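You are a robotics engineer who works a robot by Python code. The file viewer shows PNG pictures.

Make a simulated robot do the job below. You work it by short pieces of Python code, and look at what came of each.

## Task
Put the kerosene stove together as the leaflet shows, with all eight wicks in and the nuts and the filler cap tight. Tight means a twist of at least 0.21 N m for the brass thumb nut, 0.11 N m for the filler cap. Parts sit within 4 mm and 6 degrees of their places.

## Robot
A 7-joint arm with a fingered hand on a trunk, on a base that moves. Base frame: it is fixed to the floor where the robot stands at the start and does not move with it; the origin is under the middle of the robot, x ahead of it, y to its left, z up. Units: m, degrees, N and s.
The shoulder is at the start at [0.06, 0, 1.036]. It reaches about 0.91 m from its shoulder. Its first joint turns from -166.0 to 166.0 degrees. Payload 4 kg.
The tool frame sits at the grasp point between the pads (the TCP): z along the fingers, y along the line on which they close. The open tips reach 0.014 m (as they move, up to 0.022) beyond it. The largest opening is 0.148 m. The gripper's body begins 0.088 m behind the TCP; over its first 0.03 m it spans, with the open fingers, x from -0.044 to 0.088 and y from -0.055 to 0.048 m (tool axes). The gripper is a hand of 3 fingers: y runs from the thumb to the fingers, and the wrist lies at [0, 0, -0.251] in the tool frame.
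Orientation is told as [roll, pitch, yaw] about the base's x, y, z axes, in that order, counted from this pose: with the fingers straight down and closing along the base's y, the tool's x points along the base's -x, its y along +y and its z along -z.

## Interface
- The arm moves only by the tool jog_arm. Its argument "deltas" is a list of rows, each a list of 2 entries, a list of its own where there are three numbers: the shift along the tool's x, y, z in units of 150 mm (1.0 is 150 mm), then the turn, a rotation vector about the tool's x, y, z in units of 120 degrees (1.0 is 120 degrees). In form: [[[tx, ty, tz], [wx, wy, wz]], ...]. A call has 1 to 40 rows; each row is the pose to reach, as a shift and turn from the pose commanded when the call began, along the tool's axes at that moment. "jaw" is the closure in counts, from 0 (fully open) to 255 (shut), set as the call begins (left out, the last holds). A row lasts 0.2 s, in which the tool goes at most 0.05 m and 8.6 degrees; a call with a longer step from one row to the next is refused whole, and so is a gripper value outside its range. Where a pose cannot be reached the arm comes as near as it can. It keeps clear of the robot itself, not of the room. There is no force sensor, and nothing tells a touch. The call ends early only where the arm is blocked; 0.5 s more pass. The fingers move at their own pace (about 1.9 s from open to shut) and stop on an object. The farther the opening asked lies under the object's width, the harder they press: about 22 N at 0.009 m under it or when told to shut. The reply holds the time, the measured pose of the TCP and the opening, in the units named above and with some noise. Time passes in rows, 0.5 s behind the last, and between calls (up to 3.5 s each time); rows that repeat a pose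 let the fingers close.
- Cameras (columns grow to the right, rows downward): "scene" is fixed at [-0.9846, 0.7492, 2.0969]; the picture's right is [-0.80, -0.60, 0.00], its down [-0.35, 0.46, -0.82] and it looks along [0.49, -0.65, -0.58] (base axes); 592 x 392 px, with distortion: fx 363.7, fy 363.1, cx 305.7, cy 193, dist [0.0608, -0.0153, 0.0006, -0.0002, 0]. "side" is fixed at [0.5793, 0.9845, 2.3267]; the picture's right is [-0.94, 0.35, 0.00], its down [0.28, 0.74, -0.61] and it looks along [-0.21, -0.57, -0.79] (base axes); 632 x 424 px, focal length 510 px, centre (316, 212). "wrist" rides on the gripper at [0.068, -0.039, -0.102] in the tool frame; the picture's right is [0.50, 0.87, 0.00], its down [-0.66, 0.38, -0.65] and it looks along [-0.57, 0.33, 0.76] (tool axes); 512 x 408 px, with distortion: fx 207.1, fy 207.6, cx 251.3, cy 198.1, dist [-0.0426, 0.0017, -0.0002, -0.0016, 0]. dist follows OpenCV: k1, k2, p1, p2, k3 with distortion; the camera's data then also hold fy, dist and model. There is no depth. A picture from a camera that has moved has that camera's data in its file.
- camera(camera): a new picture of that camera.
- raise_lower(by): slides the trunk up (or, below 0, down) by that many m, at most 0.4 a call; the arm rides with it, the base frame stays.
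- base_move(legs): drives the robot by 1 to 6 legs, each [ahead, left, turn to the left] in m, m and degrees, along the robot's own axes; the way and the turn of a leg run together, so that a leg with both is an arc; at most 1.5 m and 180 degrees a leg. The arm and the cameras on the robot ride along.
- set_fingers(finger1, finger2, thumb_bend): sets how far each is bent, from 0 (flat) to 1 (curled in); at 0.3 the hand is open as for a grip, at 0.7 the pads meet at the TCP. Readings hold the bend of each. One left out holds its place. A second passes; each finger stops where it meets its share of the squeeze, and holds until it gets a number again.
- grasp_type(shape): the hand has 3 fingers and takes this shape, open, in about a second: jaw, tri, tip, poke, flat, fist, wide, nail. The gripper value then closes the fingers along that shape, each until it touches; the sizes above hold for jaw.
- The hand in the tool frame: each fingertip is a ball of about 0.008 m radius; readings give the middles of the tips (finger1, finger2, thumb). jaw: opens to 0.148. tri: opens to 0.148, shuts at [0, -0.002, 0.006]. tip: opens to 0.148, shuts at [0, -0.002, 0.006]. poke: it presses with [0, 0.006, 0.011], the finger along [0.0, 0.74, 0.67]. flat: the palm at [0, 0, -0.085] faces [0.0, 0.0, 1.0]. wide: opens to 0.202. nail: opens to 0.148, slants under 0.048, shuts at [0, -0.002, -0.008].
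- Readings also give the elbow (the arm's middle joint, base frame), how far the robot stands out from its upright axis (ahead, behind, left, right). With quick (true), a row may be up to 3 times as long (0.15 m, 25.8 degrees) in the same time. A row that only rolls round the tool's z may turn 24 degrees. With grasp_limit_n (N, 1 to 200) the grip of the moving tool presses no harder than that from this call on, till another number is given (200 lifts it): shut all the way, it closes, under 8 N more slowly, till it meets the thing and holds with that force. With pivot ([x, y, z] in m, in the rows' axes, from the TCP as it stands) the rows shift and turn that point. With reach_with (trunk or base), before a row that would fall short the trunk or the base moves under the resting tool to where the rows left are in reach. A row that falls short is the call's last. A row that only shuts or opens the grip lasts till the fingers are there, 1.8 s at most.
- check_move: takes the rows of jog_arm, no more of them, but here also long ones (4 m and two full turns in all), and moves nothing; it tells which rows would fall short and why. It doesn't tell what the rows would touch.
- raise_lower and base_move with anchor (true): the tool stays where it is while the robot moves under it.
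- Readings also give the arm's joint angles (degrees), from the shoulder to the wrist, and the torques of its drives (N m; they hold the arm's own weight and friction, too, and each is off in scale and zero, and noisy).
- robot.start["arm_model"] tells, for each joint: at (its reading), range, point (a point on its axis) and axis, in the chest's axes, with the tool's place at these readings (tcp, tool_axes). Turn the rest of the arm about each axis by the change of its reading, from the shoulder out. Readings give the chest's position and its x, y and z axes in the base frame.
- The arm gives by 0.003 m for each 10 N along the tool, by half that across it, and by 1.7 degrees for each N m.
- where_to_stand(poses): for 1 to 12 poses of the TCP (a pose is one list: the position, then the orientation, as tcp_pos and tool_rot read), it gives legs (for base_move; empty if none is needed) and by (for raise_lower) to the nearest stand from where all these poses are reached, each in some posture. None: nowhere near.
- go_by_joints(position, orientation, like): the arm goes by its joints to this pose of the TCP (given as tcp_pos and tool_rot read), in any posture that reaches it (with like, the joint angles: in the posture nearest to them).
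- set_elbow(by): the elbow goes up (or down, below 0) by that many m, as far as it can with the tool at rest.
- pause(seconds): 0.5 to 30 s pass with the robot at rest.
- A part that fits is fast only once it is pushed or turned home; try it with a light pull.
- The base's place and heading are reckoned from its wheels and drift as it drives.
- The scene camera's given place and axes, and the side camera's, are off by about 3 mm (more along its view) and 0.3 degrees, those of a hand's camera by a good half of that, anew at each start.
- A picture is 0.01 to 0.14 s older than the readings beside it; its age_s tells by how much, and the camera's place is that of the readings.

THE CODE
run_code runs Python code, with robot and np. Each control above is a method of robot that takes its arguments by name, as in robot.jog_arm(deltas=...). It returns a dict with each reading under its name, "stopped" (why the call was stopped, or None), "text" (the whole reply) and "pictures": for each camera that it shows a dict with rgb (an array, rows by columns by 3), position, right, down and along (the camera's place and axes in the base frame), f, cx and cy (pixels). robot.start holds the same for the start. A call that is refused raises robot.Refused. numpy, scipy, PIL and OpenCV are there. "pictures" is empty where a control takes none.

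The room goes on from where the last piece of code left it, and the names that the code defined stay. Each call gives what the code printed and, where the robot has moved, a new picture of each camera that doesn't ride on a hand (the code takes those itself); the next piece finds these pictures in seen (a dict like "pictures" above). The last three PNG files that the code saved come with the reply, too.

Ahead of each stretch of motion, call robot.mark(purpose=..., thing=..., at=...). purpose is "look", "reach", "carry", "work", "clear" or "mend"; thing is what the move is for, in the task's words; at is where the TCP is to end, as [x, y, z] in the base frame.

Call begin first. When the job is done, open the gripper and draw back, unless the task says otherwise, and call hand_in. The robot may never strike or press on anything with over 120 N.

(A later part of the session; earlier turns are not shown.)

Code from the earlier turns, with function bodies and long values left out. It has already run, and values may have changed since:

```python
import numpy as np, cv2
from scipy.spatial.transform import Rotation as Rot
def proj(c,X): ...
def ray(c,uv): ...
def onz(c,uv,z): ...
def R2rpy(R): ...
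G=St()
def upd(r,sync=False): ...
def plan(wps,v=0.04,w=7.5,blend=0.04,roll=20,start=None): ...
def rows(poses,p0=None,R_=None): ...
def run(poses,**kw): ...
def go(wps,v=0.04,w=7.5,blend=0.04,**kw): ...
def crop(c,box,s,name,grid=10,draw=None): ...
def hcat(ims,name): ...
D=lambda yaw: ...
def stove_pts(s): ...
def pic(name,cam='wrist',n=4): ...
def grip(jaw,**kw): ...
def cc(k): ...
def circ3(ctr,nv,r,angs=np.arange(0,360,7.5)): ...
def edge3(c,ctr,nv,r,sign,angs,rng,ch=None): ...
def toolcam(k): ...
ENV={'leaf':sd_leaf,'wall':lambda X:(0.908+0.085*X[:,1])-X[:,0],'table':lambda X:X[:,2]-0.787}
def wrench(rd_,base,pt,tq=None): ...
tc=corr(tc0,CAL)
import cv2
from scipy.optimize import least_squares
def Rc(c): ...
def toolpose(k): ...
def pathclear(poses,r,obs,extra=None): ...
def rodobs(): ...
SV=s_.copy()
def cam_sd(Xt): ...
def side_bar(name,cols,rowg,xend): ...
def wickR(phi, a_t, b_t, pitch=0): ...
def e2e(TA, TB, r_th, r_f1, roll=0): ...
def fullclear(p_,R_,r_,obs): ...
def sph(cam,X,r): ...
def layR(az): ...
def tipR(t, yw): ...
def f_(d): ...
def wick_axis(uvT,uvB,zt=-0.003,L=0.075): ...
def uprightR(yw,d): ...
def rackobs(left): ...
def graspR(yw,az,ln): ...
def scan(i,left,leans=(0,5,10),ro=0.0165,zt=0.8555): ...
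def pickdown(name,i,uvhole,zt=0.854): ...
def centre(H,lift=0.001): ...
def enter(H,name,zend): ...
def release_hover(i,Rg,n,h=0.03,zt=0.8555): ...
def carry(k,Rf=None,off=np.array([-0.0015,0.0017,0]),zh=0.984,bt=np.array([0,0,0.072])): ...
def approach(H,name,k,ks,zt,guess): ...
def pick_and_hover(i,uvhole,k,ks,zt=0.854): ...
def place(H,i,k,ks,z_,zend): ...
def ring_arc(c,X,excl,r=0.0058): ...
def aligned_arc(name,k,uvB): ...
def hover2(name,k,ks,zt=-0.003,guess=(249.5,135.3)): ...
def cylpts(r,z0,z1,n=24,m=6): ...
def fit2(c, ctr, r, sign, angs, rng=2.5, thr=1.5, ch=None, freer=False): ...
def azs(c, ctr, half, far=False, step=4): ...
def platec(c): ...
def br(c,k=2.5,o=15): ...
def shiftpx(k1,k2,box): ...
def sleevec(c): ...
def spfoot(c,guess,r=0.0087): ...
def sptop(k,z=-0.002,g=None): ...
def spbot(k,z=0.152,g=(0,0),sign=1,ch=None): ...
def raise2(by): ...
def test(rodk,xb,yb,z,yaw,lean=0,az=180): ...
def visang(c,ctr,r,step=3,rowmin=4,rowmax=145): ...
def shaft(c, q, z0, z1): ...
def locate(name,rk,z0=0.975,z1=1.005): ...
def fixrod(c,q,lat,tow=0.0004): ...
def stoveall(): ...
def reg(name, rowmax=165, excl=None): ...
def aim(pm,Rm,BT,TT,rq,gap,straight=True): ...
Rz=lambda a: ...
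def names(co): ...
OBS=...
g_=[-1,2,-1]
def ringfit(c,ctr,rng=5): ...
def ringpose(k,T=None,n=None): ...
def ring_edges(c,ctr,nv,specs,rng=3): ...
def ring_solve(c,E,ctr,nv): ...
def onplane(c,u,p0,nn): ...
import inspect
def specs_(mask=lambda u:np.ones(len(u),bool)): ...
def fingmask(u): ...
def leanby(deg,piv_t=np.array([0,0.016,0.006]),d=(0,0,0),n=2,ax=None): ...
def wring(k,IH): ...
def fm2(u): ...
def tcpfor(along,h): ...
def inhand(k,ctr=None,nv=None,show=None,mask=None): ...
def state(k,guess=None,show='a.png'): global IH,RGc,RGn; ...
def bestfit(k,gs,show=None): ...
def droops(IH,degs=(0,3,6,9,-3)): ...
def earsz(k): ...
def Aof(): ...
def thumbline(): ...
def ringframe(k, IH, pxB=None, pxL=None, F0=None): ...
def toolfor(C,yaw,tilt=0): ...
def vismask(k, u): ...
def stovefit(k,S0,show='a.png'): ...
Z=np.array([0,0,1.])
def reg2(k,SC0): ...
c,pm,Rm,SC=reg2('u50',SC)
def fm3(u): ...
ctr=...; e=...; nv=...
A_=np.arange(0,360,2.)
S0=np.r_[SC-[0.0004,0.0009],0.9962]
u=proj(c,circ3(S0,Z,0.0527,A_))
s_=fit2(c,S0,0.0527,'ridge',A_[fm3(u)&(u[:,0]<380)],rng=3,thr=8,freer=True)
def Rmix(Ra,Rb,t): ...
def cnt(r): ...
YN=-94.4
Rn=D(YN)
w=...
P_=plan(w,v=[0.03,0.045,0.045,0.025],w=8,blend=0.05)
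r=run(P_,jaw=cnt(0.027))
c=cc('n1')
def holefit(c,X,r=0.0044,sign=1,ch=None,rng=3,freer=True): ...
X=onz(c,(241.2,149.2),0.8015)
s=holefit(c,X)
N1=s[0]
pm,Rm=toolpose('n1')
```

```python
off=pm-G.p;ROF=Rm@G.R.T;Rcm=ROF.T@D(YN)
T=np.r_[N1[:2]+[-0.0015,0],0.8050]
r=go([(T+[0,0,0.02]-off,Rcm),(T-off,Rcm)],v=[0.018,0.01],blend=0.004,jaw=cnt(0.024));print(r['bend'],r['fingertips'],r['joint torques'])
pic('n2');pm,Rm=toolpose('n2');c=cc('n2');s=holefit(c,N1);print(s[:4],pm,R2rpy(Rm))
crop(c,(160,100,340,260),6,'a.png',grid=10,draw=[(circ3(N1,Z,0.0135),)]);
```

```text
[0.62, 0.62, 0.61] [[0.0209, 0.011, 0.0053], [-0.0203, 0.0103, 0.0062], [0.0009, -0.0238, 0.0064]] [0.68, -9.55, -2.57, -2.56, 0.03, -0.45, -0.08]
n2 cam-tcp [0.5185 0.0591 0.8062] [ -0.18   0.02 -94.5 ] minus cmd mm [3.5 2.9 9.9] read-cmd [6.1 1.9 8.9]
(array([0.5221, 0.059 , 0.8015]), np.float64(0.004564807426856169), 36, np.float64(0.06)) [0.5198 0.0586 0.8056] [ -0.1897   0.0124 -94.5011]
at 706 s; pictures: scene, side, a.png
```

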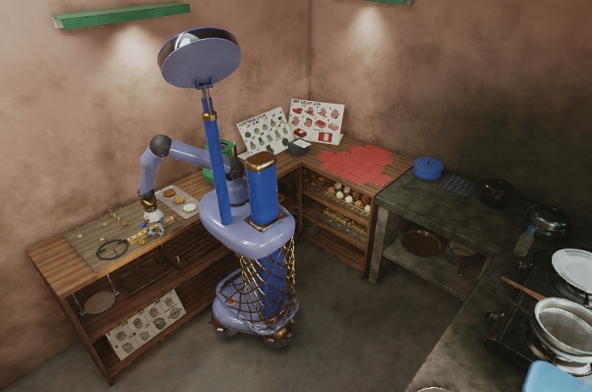

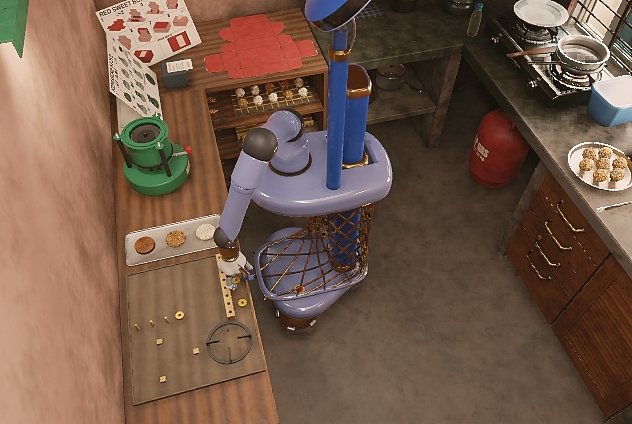

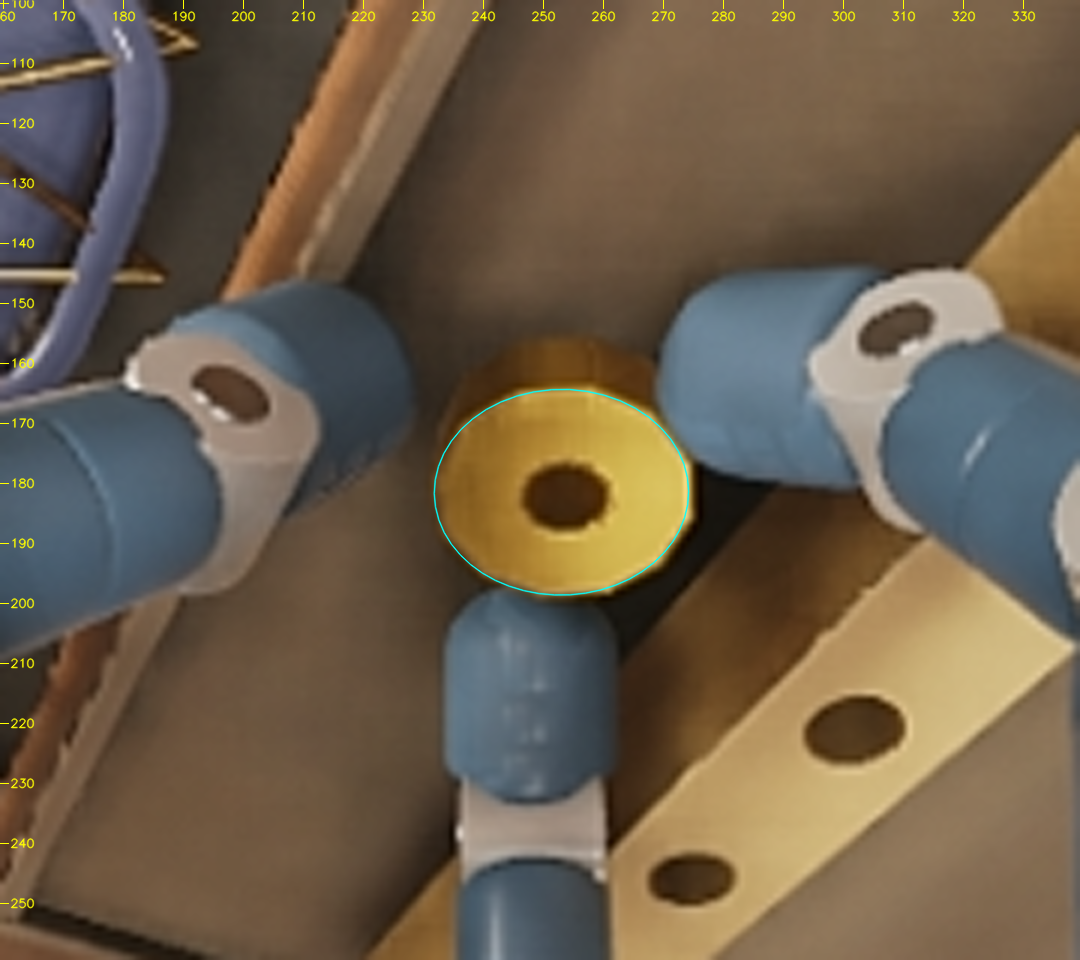

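```python
r=run([(G.p+[0.0005,0,-0.0008],G.R)],jaw=250,grasp_limit_n=12);r=grip(250)
pic('n3');ct=toolcam('n3')
def nut_in_hand(k,z0=0.003,show=None):
    # top face of the nut in the tool frame: hole (r 4.55) and outline (r 13.45)
    c=toolcam(k);ctr=np.array([0,0,z0]);nv=np.array([0,0,-1.])
    for rg in (5,3,2):
        A_=np.arange(0,360,10.);u,g=edge3(c,ctr,nv,0.00455,1,A_,rg);u=u[g>3]
        P=onplane(c,u,ctr,nv);s=least_squares(lambda y:(np.linalg.norm(P[:,:2]-y[:2],axis=1)-y[2])/2e-4,[ctr[0],ctr[1],0.00455],loss='cauchy',x_scale=1e-3);ctr[:2]=s.x[:2]
    print(k,'hole at z0',ctr,'r',s.x[2].round(5),'px',proj(c,ctr)[0].round(1))
    if show: crop(c,(200,130,310,230),9,show,grid=10,draw=[(circ3(ctr,nv,0.0135),),(circ3(ctr,nv,0.00455),)])
    return ctr
pm,Rm=toolpose('n3');z0=pm[2]-0.8015;print(pm,z0)
NH=nut_in_hand('n3',z0,'a.png')
```

```text
w 0.0249 [0.64, 0.65, 0.63] [[0.0168, 0.009, 0.0051], [-0.0163, 0.0082, 0.0044], [0.0003, -0.0184, 0.0054]]
n3 cam-tcp [0.5204 0.0576 0.8059] [ -0.31   0.03 -94.52] minus cmd mm [ 4.9  1.4 10.4] read-cmd [6.3 2.  9.3]
[0.5211 0.0579 0.8053] 0.0037757919827978714
n3 hole at z0 [-0.0015  0.0016  0.0038] r 0.00469 px [251.2 184.7]
at 708 s; pictures: scene, side, a.png
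```

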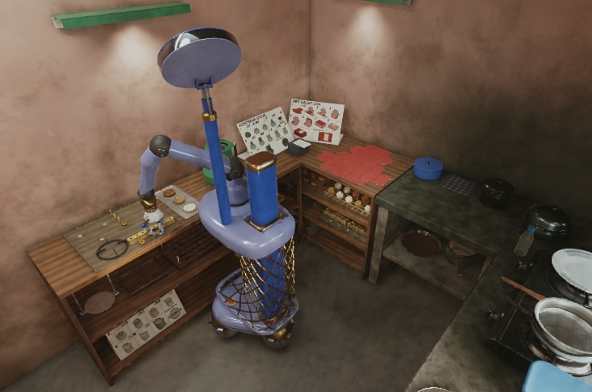

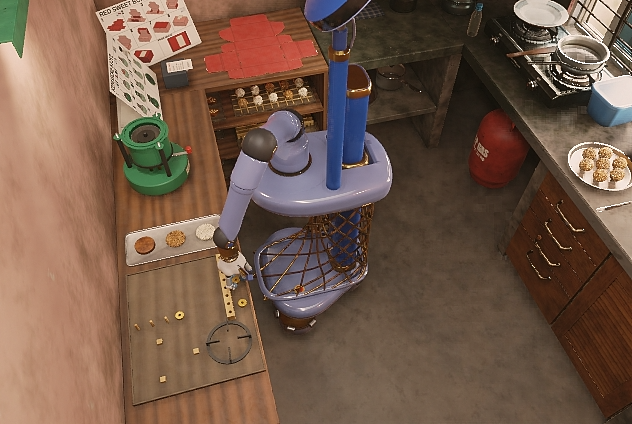

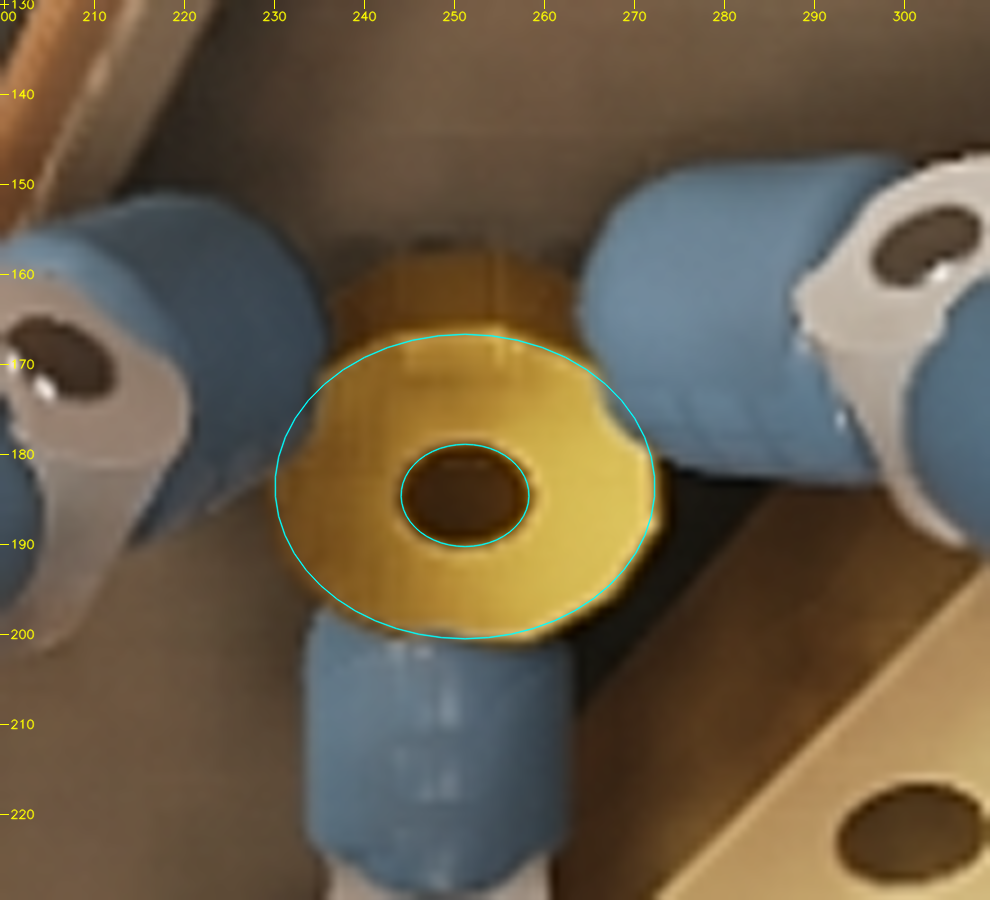

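```python
SV[:2]=[0.6828,-0.5403];P3=stove_pts(SV);RL=P3['rodL'];print(P3)
YL=8
w=[(G.p+[-0.002,0,0.04],G.R),(np.array([0.55,-0.05,0.98]),D(-65)),(np.r_[RL[:2]+[-0.02,0.07],1.075],D(YL-8)),(np.r_[RL[:2],1.0605]-[-0.001,0,0.008],D(YL))]
P_=plan(w,v=[0.02,0.045,0.045,0.03],w=8,blend=0.04);print(len(P_),robot.check_move(deltas=rows(P_))['text'])
robot.mark(purpose='carry',thing='brass thumb nut',at=[float(RL[0]),float(RL[1]),1.035])
r=run(P_);print(r['bend'],r['fingertips'],r['joint angles'],r['joint torques'])
pic('n4');NH=nut_in_hand('n4',0.0012);c=cc('n4');crop(c,(100,0,512,300),3,'a.png',grid=20,draw=[(P3[k],(255,0,0)) for k in ['rodB','rodL','rodR']]+[(circ3(np.r_[SV[:2],1.0098],Z,0.0855),)]);
```

```text
{'t0': array([ 0.7241, -0.5283,  0.9048]), 't1': array([ 0.7036, -0.5026,  0.9048]), 't2': array([ 0.6708, -0.499 ,  0.9048]), 't3': array([ 0.6451, -0.5195,  0.9048]), 't4': array([ 0.6415, -0.5523,  0.9048]), 't5': array([ 0.662 , -0.578 ,  0.9048]), 't6': array([ 0.6948, -0.5816,  0.9048]), 't7': array([ 0.7205, -0.5611,  0.9048]), 'rodB': array([ 0.7798, -0.5511,  1.0272]), 'rodL': array([ 0.6437, -0.4509,  1.0272]), 'rodR': array([ 0.6249, -0.6189,  1.0272]), 'neck': array([ 0.723 , -0.6349,  0.8673])}
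18 every row is in reach
fingertips at the last pose, as now bent (base frame): [[0.626, -0.444, 1.055], [0.659, -0.441, 1.055], [0.646, -0.469, 1.055]]
[0.64, 0.65, 0.63] [[0.0178, 0.0094, 0.0046], [-0.0163, 0.0082, 0.0044], [0.0003, -0.0184, 0.0054]] [-1.3, 27.8, -29.9, 95.9, 16.2, 60.0, -136.9] [-0.49, -8.52, -1.89, -4.1, 0.02, -0.03, -0.03]
n4 cam-tcp [ 0.6424 -0.4515  1.06  ] [-0.02 -0.69  7.54] minus cmd mm [-2.3 -0.6  7.5] read-cmd [-2.  -1.   7.7]
n4 hole at z0 [0.0002 0.0012 0.0012] r 0.00442 px [251.9 185.1]
at 712 s; pictures: scene, side, a.png
```

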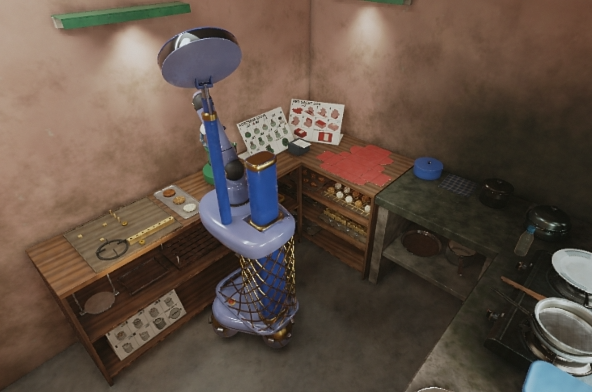

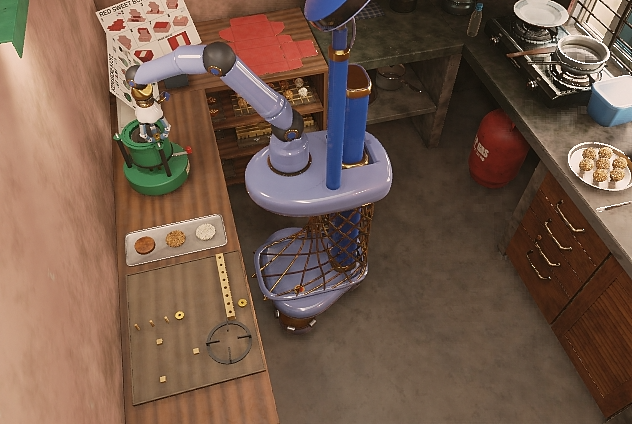

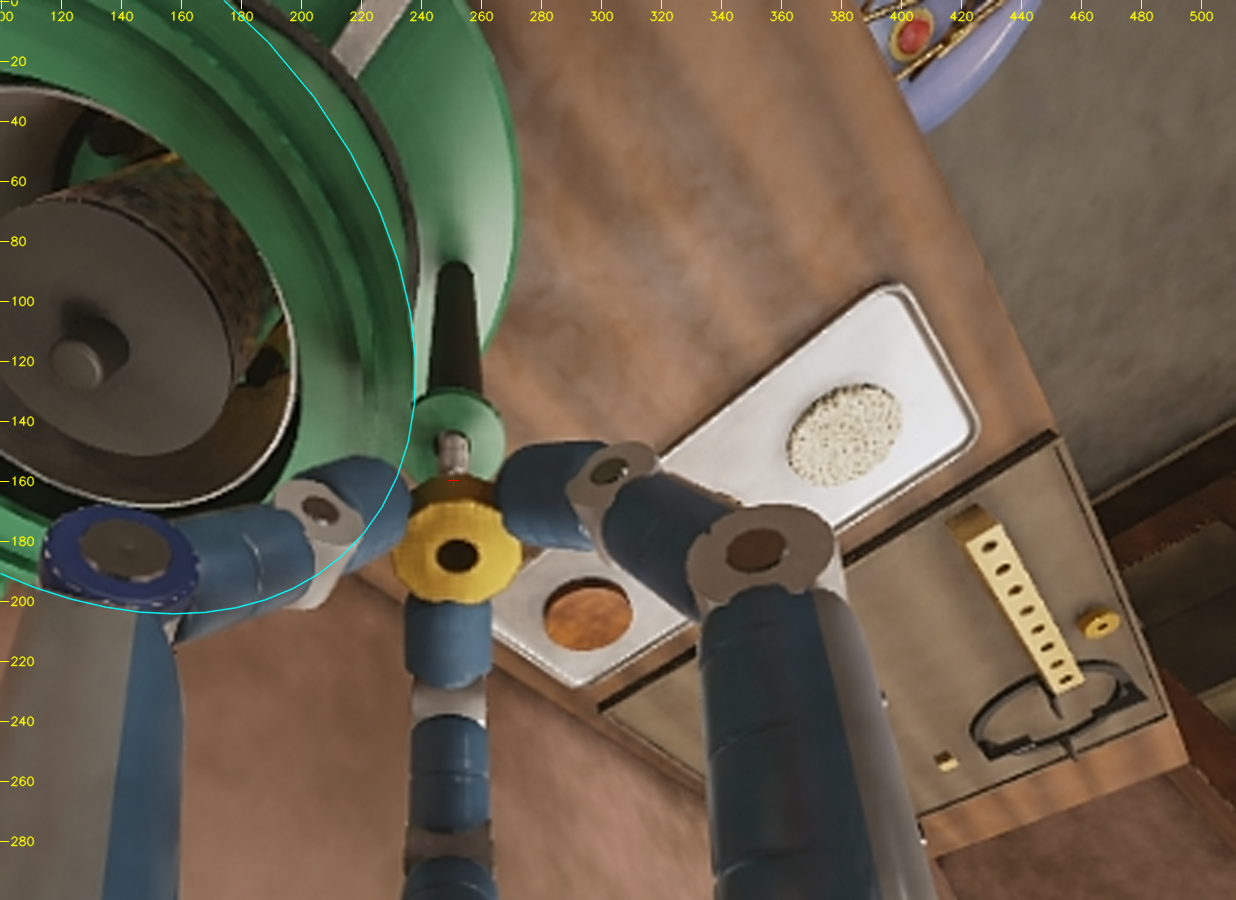

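```python
def handmask(u):
    polys=[[(0,175),(110,160),(170,165),(200,148),(238,148),(240,200),(170,225),(165,408),(0,408)],[(262,143),(322,143),(335,165),(385,163),(430,408),(330,408),(325,212),(262,187)],[(228,155),(276,155),(276,408),(228,408)]]
    m=(u[:,0]>3)&(u[:,0]<508)&(u[:,1]>3)&(u[:,1]<310)
    for pl in polys:
        pl=np.array(pl,np.float32);m&=np.array([cv2.pointPolygonTest(pl,(float(a),float(b)),True)<-1.5 for a,b in u])
    return m
def reg3(k,rod,show='a.png'):
    c=dict(cc(k));ctr=np.r_[SV[:2],1.0097];A_=np.arange(0,360,2.)
    S0=np.r_[SV[:2]-[0.0004,0.0009],0.9962];u=proj(c,circ3(S0,Z,0.0527,A_))
    X=np.atleast_2d(onz(c,u,1.0097));vis=handmask(u)&(np.linalg.norm(X[:,:2]-SV[:2],axis=1)<0.0555)
    dz=0
    if vis.sum()>45:
        s_=fit2(c,S0,0.0527,'ridge',A_[vis],rng=5,thr=8,freer=True)
        dz=(c['position'][2]-0.9962)*(0.05275/s_[1]-1);dz=float(np.clip(dz,-0.003,0.003));c['position']=np.array(c['position'])+[0,0,dz]
        s2=fit2(c,s_[0],0.05275,'ridge',A_[vis],rng=3,thr=8);print('  sleeve->stove',s2[0][:2]+[0.0004,0.0009],s2[2:4],'dz',round(dz*1e3,1))
    u=proj(c,circ3(ctr,Z,0.0574,A_));v=handmask(u)
    if v.sum()>30:
        s3=fit2(c,ctr,0.0574,1,A_[v],rng=5,thr=4,ch=g_);print('  ring inner',s3[0][:2],s3[2:4]);ctr=s3[0]
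    R0_=stove_pts(SV)[rod]+np.r_[ctr[:2]-SV[:2],0]
    E0=np.r_[R0_[:2],1.0097];A2=np.arange(0,360,4.);Pe=circ3(E0,Z,0.0149,A2);v=handmask(proj(c,Pe))&(np.linalg.norm(Pe[:,:2]-ctr[:2],axis=1)>0.088)
    if v.sum()>12:
        s4=fit2(c,E0,0.0149,-1,A2[v],rng=3,thr=4,ch=g_);print('  ear',s4[0][:2],s4[2:4])
    Rm=Rc(c).T@Rc(tc);pm=np.array(c['position'])-Rm@tc['position'];print('  rod by ring',R0_,'tcp',pm,R2rpy(Rm).round(2))
    if show:
        q=proj(c,R0_)[0];crop(br(c,1.5,5),(q[0]-45,q[1]-45,q[0]+45,q[1]+45),11,show,grid=10,draw=[(circ3(R0_,Z,0.003),(255,0,0)),(circ3(E0,Z,0.0149),),(circ3(E0,Z,0.0047),)])
    return c,pm,Rm,R0_
c,pm,Rm,RL=reg3('n4','rodL')
```

```text
sleeve->stove [ 0.682  -0.5407] (95, np.float64(0.06)) dz -0.4
  ring inner [ 0.6824 -0.541 ] (118, np.float64(0.16))
  ear [ 0.6428 -0.4523] (24, np.float64(0.09))
  rod by ring [ 0.6433 -0.4516  1.0272] tcp [ 0.6426 -0.4517  1.0597] [ 0.04 -0.7   7.57]
at 712 s; pictures: a.png
```

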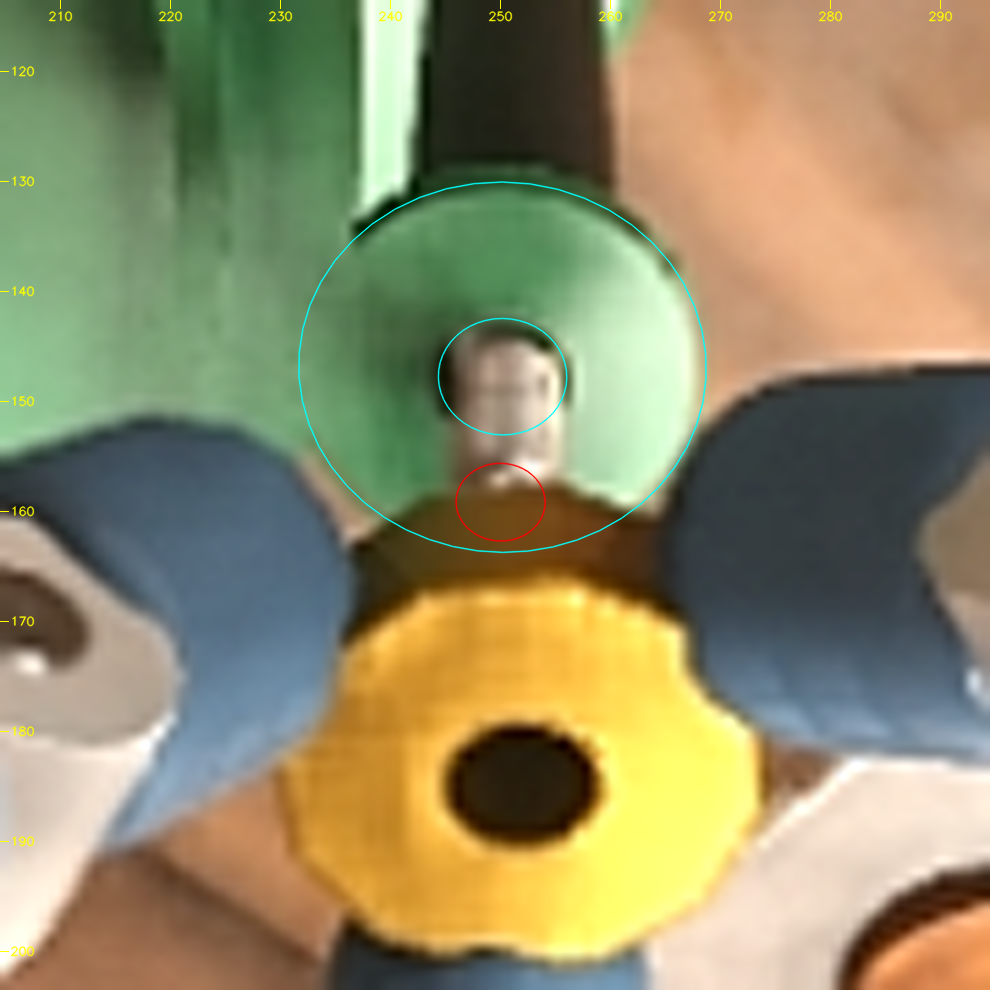

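```python
RL=np.array([0.6431,-0.4514,1.0272]);NB=np.array([0.0005,0.0009,0.0128])
off=pm-G.p;ROF=Rm@G.R.T;Rt=D(YL);Rcm=ROF.T@Rt
def nutpose(rod,zb,Rt): return np.r_[rod[:2],zb]-Rt@NB
TQ0=np.array(G.last['joint torques'])
r=run([(nutpose(RL,z_,Rt)-off,Rcm) for z_ in (1.039,1.032,1.028,1.0255,1.023)]);print(r['bend'],r['fingertips'],r['joint torques'],wrench(r,TQ0,np.array(r['tcp_pos'])).round(2))
pic('n5');NH=nut_in_hand('n5',0.0008);c,pm,Rm,_=reg3('n5','rodL')
print('nut top z',(pm+Rm@NH))
```

```text
[0.64, 0.65, 0.63] [[0.0173, 0.009, 0.0056], [-0.0163, 0.0082, 0.0044], [0.0003, -0.0184, 0.0054]] [-0.14, -8.7, -2.09, -3.83, -0.17, 0.03, -0.08] [-0.75 -0.39  0.15 -0.   -0.    0.05]
n5 cam-tcp [ 0.6446 -0.4512  1.0376] [ 0.14 -0.14  7.99] minus cmd mm [-1.2  0.2  9. ] read-cmd [-0.4  0.   7.6]
n5 hole at z0 [0.0003 0.0011 0.0008] r 0.00443 px [252.  185.3]
  sleeve->stove [ 0.6826 -0.5403] (79, np.float64(0.05)) dz 0.2
  ring inner [ 0.683  -0.5407] (108, np.float64(0.14))
  ear [ 0.6432 -0.4527] (11, np.float64(0.1))
  rod by ring [ 0.6439 -0.4513  1.0272] tcp [ 0.645  -0.4513  1.0371] [ 0.17 -0.17  7.99]
nut top z [ 0.6446 -0.4502  1.0363]
at 713 s; pictures: scene, side, a.png
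```

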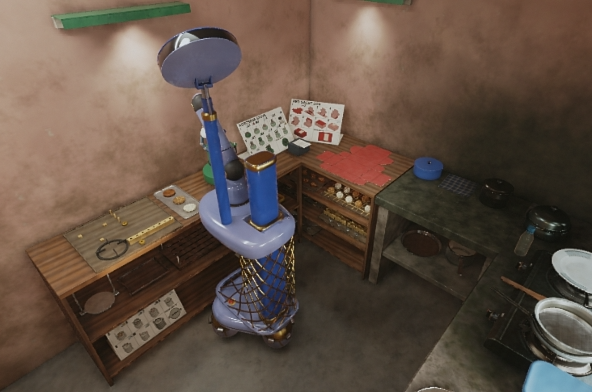

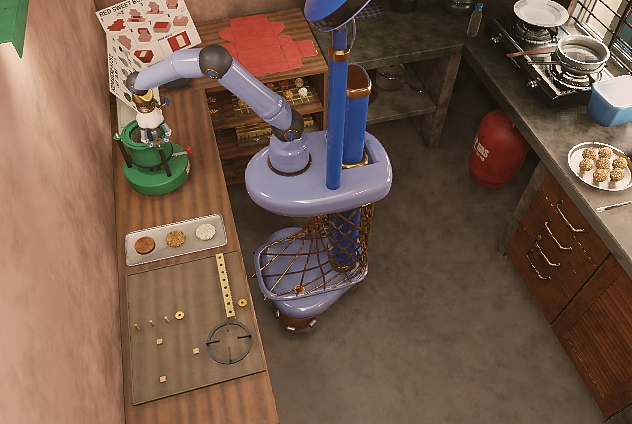

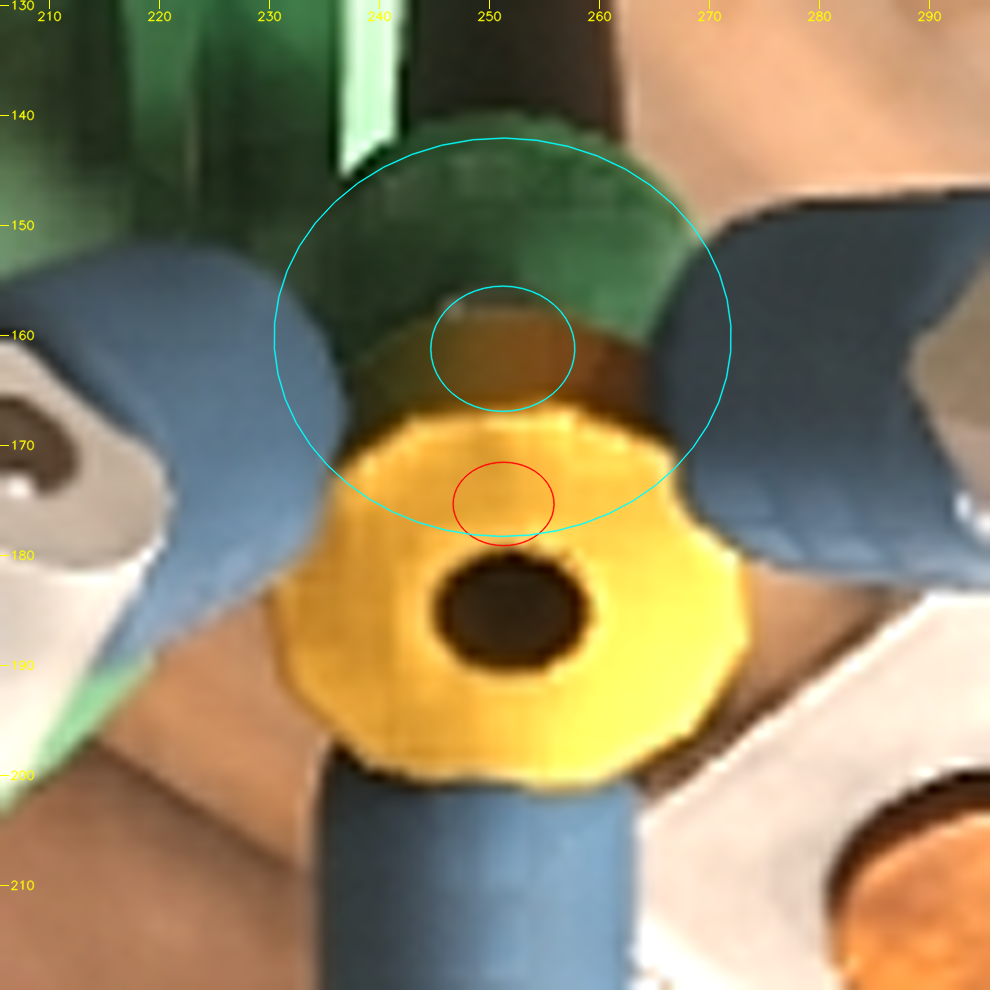

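```python
TQ0=0.5*(TQ0+np.array(G.last['joint torques']))
for i in range(3):
    r=run([(G.p+np.array([-0.0005,-0.0005,0])*(i==0)+[0,0,-0.004],G.R)]);W_=wrench(r,TQ0,np.array(r['tcp_pos']))
    print(r['tcp_pos'],r['fingertips'],W_.round(2))
    if W_[2]<-1.5: break
pic('n6');NH=nut_in_hand('n6',0.0008);c,pm,Rm,_=reg3('n6','rodL')
print('nut top z',(pm+Rm@NH))
```

```text
[0.6453, -0.4513, 1.0329] [[0.0173, 0.009, 0.0056], [-0.0163, 0.0082, 0.0044], [0.0003, -0.0184, 0.0054]] [-1.12 -1.43 -1.02  0.02 -0.01  0.06]
[0.6455, -0.4511, 1.0291] [[0.0173, 0.009, 0.0056], [-0.0163, 0.0082, 0.0044], [0.0003, -0.0184, 0.0054]] [-2.53 -2.33  0.2   0.   -0.01 -0.  ]
[0.6458, -0.4514, 1.0264] [[0.0173, 0.009, 0.0056], [-0.0163, 0.0082, 0.0044], [0.0006, -0.0177, 0.0039]] [-2.62 -2.06 -4.53  0.    0.    0.02]
n6 cam-tcp [ 0.6463 -0.4511  1.028 ] [ 0.02 -0.34  8.02] minus cmd mm [ 1.   0.8 11.5] read-cmd [0.5 0.5 9.8]
n6 hole at z0 [-0.0005  0.0015  0.0008] r 0.00452 px [251.9 186.4]
  sleeve->stove [ 0.6836 -0.5405] (71, np.float64(0.06)) dz 0.9
  ring inner [ 0.684  -0.5409] (79, np.float64(0.12))
  ear [ 0.6439 -0.4529] (11, np.float64(0.07))
  rod by ring [ 0.6448 -0.4515  1.0272] tcp [ 0.646  -0.4513  1.0281] [ 0.11 -0.32  8.01]
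nut top z [ 0.6463 -0.4497  1.0273]
at 715 s; pictures: scene, side, a.png
```

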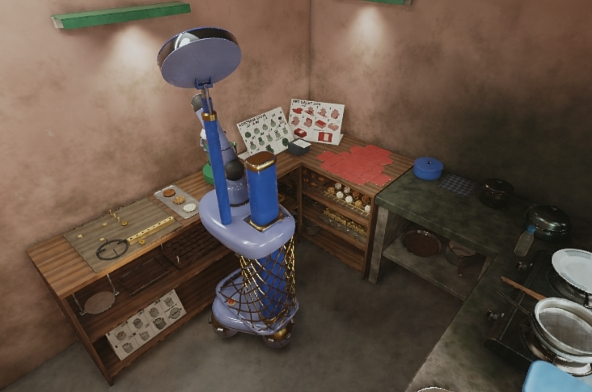

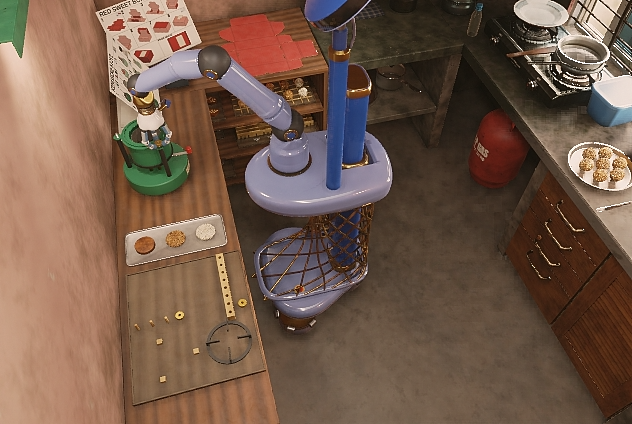

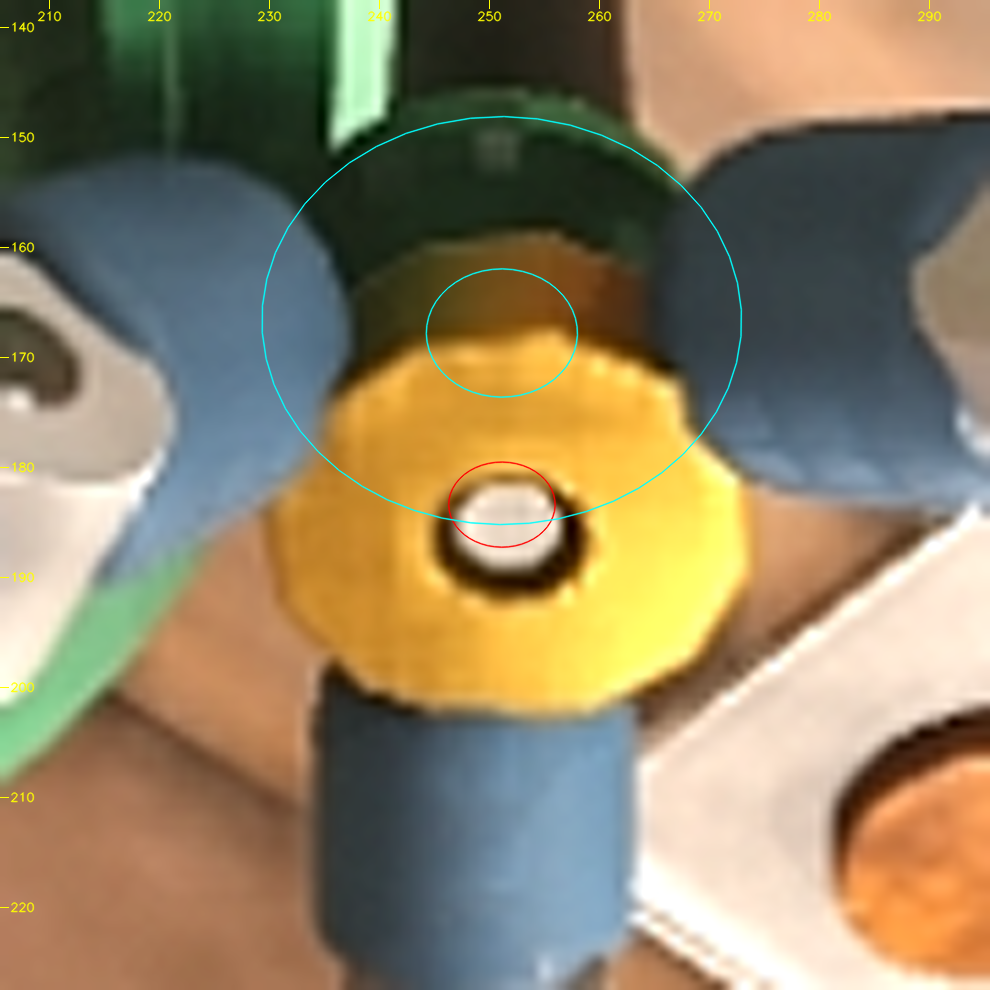

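```python
def roll(deg,d=(0,0,0),step=22,**kw):
    n=max(1,int(np.ceil(abs(deg)/step)));p0,R_=G.p.copy(),G.R.copy()
    return run([(p0+np.array(d)*(i/n),R_@Rz(deg*i/n)) for i in range(1,n+1)],**kw)
def rep(r): print('q7',r['joint angles'][6],'t7',r['joint torques'][6],'tcp',r['tcp_pos'],'yaw',r['tool_rot'][2],'W',wrench(r,TQ0,np.array(r['tcp_pos']))[:3].round(1),'tips',(np.array(r['fingertips'])*1e3).round(1).tolist())
robot.mark(purpose='work',thing='brass thumb nut',at=[0.644,-0.451,1.027])
r=roll(150,d=(0.001,0.0008,0.0));rep(r)
pic('n7');NH=nut_in_hand('n7',0.0008);c,pm,Rm,_=reg3('n7','rodL');print('nut top z',(pm+Rm@NH))
```

```text
q7 -6.8 t7 -0.05 tcp [0.6441, -0.4508, 1.0265] yaw -141.7 W [ 2.3 -1.2 -2.9] tips [[16.7, 8.4, 4.0], [-15.6, 7.2, 4.8], [0.3, -19.0, 4.7]]
n7 cam-tcp [ 0.6449 -0.4509  1.028 ] [  -0.16    0.35 -141.84] minus cmd mm [-1.4  0.2 11.4] read-cmd [-2.2  0.3  9.9]
n7 hole at z0 [-0.0003 -0.0003  0.0008] r 0.00431 px [249.6 185.1]
  ring inner [ 0.6885 -0.5367] (35, np.float64(1.2))
  ear [ 0.6456 -0.4488] (14, np.float64(0.05))
  rod by ring [ 0.6493 -0.4473  1.0272] tcp [ 0.6445 -0.4509  1.0272] [  -0.18    0.28 -141.77]
nut top z [ 0.6441 -0.4508  1.0264]
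at 716 s; pictures: scene, side, a.png
```

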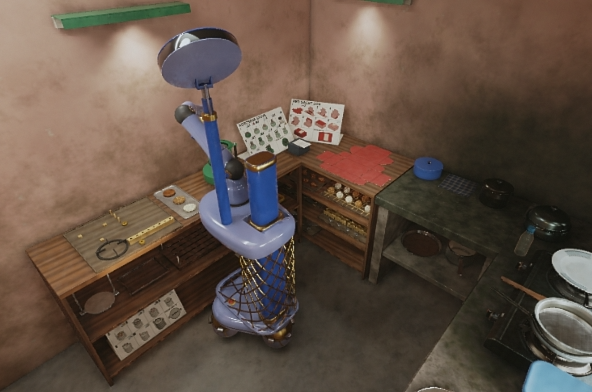

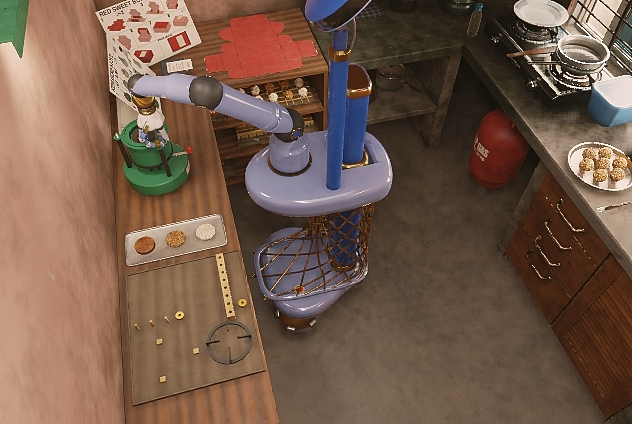

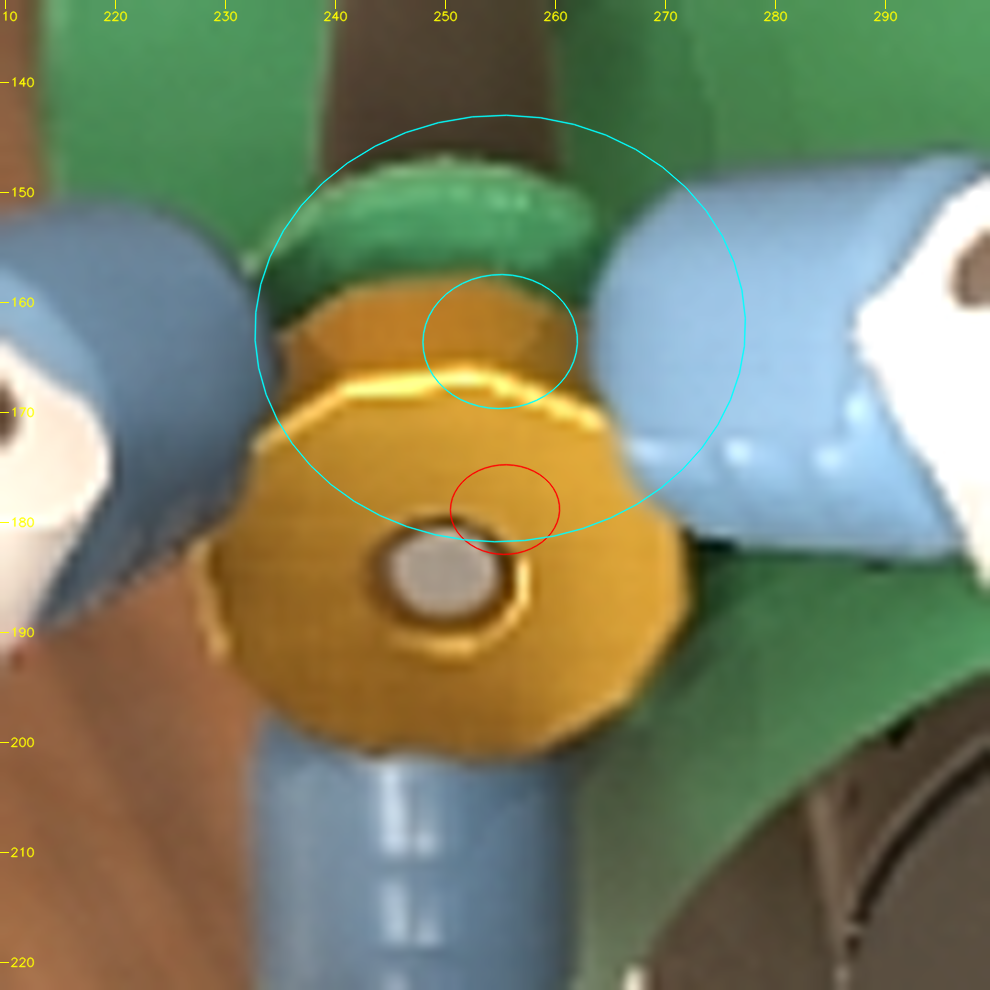

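```python
r=roll(165,d=(-0.0005,0.0005,0.0));rep(r);print(r['joint angles'])
pic('n8')
hcat([crop(br(toolcam(k),1.4,5),(220,140,285,210),9,None,grid=10) for k in ('n6','n7','n8')],'a.png')
```

```text
q7 144.6 t7 -0.08 tcp [0.6457, -0.4514, 1.0265] yaw 52.9 W [-3.9 -3.3  0.5] tips [[17.5, 8.5, 4.4], [-15.6, 7.2, 4.8], [-0.1, -18.5, 4.0]]
[-28.7, 65.3, -87.0, 97.5, 65.9, 84.2, 144.6]
n8 cam-tcp [ 0.6445 -0.4499  1.0265] [-0.19 -0.11 52.97] minus cmd mm [-1.3  0.7  9.9] read-cmd [-0.1 -0.8  9.9]
at 718 s; pictures: scene, side, a.png
```

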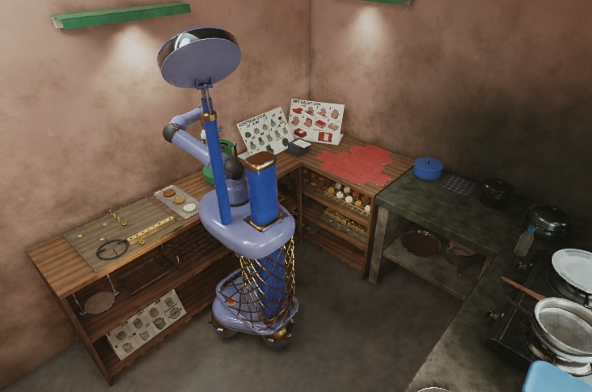

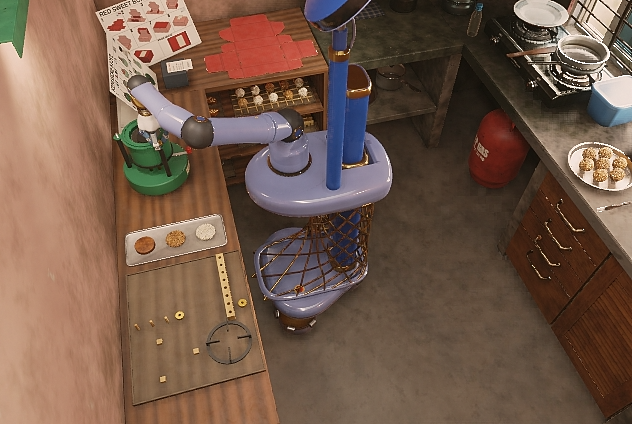

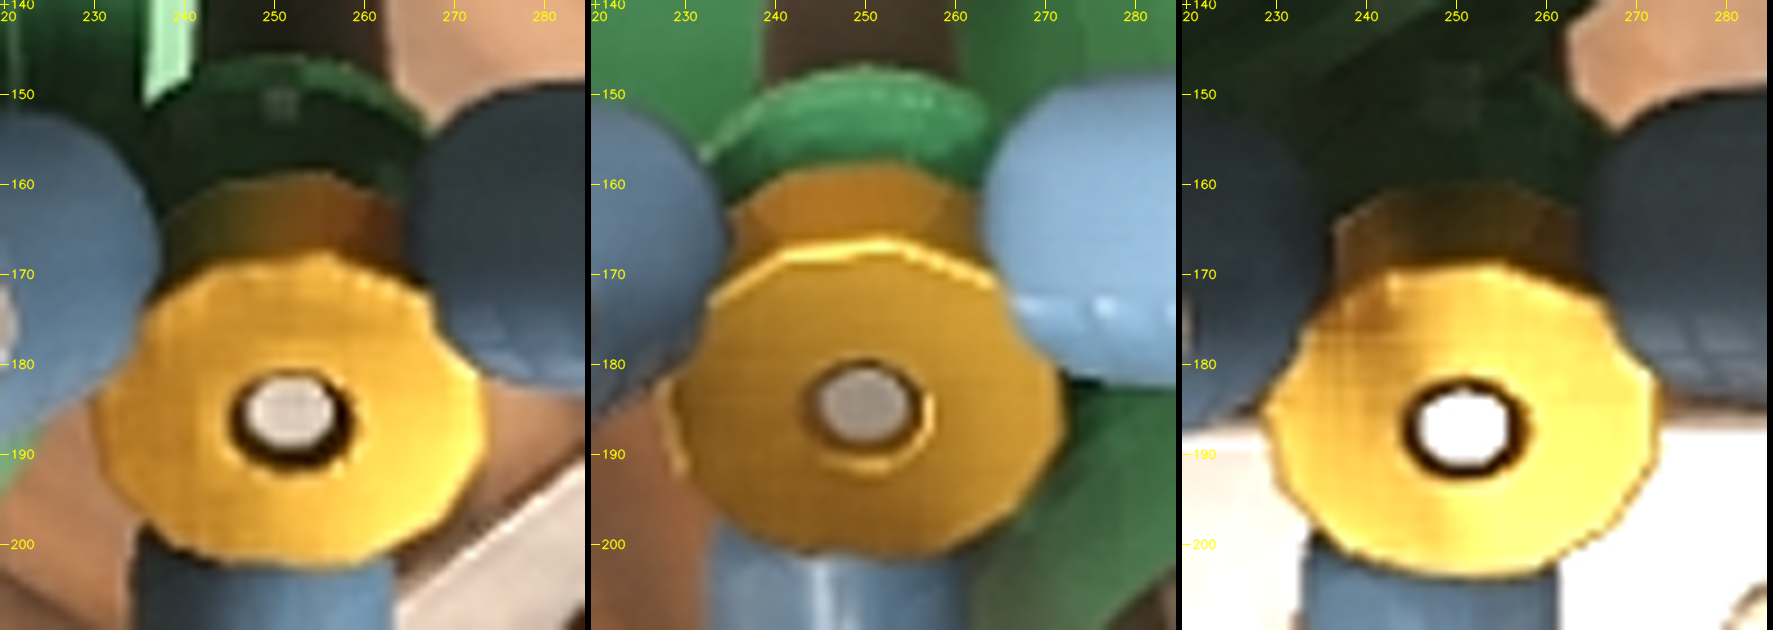

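```python
def roll2(deg,d=(0,0,0),jaw=None,step=23,d0=(0,0,0),**kw):
    n=max(1,int(np.ceil(abs(deg)/step)));p0,R_=G.p.copy(),G.R.copy();d=np.array(d,float);d0=np.array(d0,float)
    rw=[[[0,0,0],[0,0,0]]] if jaw is not None else []
    for i in range(1,n+1): rw.append([(R_.T@(d0*min(1,i/2)+d*i/n)/0.15).tolist(),[0,0,deg*i/n/120]])
    if jaw is not None: kw['jaw']=jaw
    r=robot.jog_arm(deltas=rw,**kw);upd(r);G.p=p0+d+d0;G.R=R_@Rz(deg)
    if r['stopped']: print('STOPPED',r['stopped'])
    return r
def gap(k,yb,yt,ye,x=250.5):
    # heights of the nut's near bottom edge, near top edge and the ear's near top edge, from image rows
    c=toolcam(k);u=np.array([0.866,-0.5,0]);o=[]
    for y_,rr in ((yb,0.0135),(yt,0.0135),(ye,0.0149)):
        v=ray(c,(x,y_))[0];t=(rr-c['position']@u)/(v@u);o.append((c['position']+t*v)[2])
    print(k,'nut height',round((o[0]-o[1])*1e3,1),'gap',round((o[2]-o[0])*1e3,1),'top z(tool)',round(o[1]*1e3,1))
gap('n7',157.3,166.3,149.5)
r=roll2(-305,jaw=cnt(0.0245));rep(r);print(r['joint angles'])
pic('n9');c,pm,Rm,_=reg3('n9','rodL')
```

```text
n7 nut height 10.3 gap 7.5 top z(tool) 0.9
q7 -129.4 t7 -0.13 tcp [0.6437, -0.4501, 1.0258] yaw -1.9 W [ 2.7 -1.2 -1.3] tips [[21.0, 11.5, 5.9], [-21.5, 12.6, 5.6], [-0.6, -21.0, 5.4]]
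[-1.7, 31.4, -30.5, 97.6, 18.9, 56.3, -129.4]
n9 cam-tcp [ 0.644  -0.4503  1.0253] [ 0.23 -0.07 -1.94] minus cmd mm [-1.8  0.3  8.8] read-cmd [-2.1  0.5  9.2]
  sleeve->stove [ 0.6831 -0.5398] (50, np.float64(0.07)) dz -0.4
  ring inner [ 0.6847 -0.5404] (75, np.float64(0.07))
  rod by ring [ 0.6456 -0.451   1.0272] tcp [ 0.6439 -0.4502  1.0251] [ 0.31 -0.03 -1.92]
at 723 s; pictures: scene, side, a.png
```

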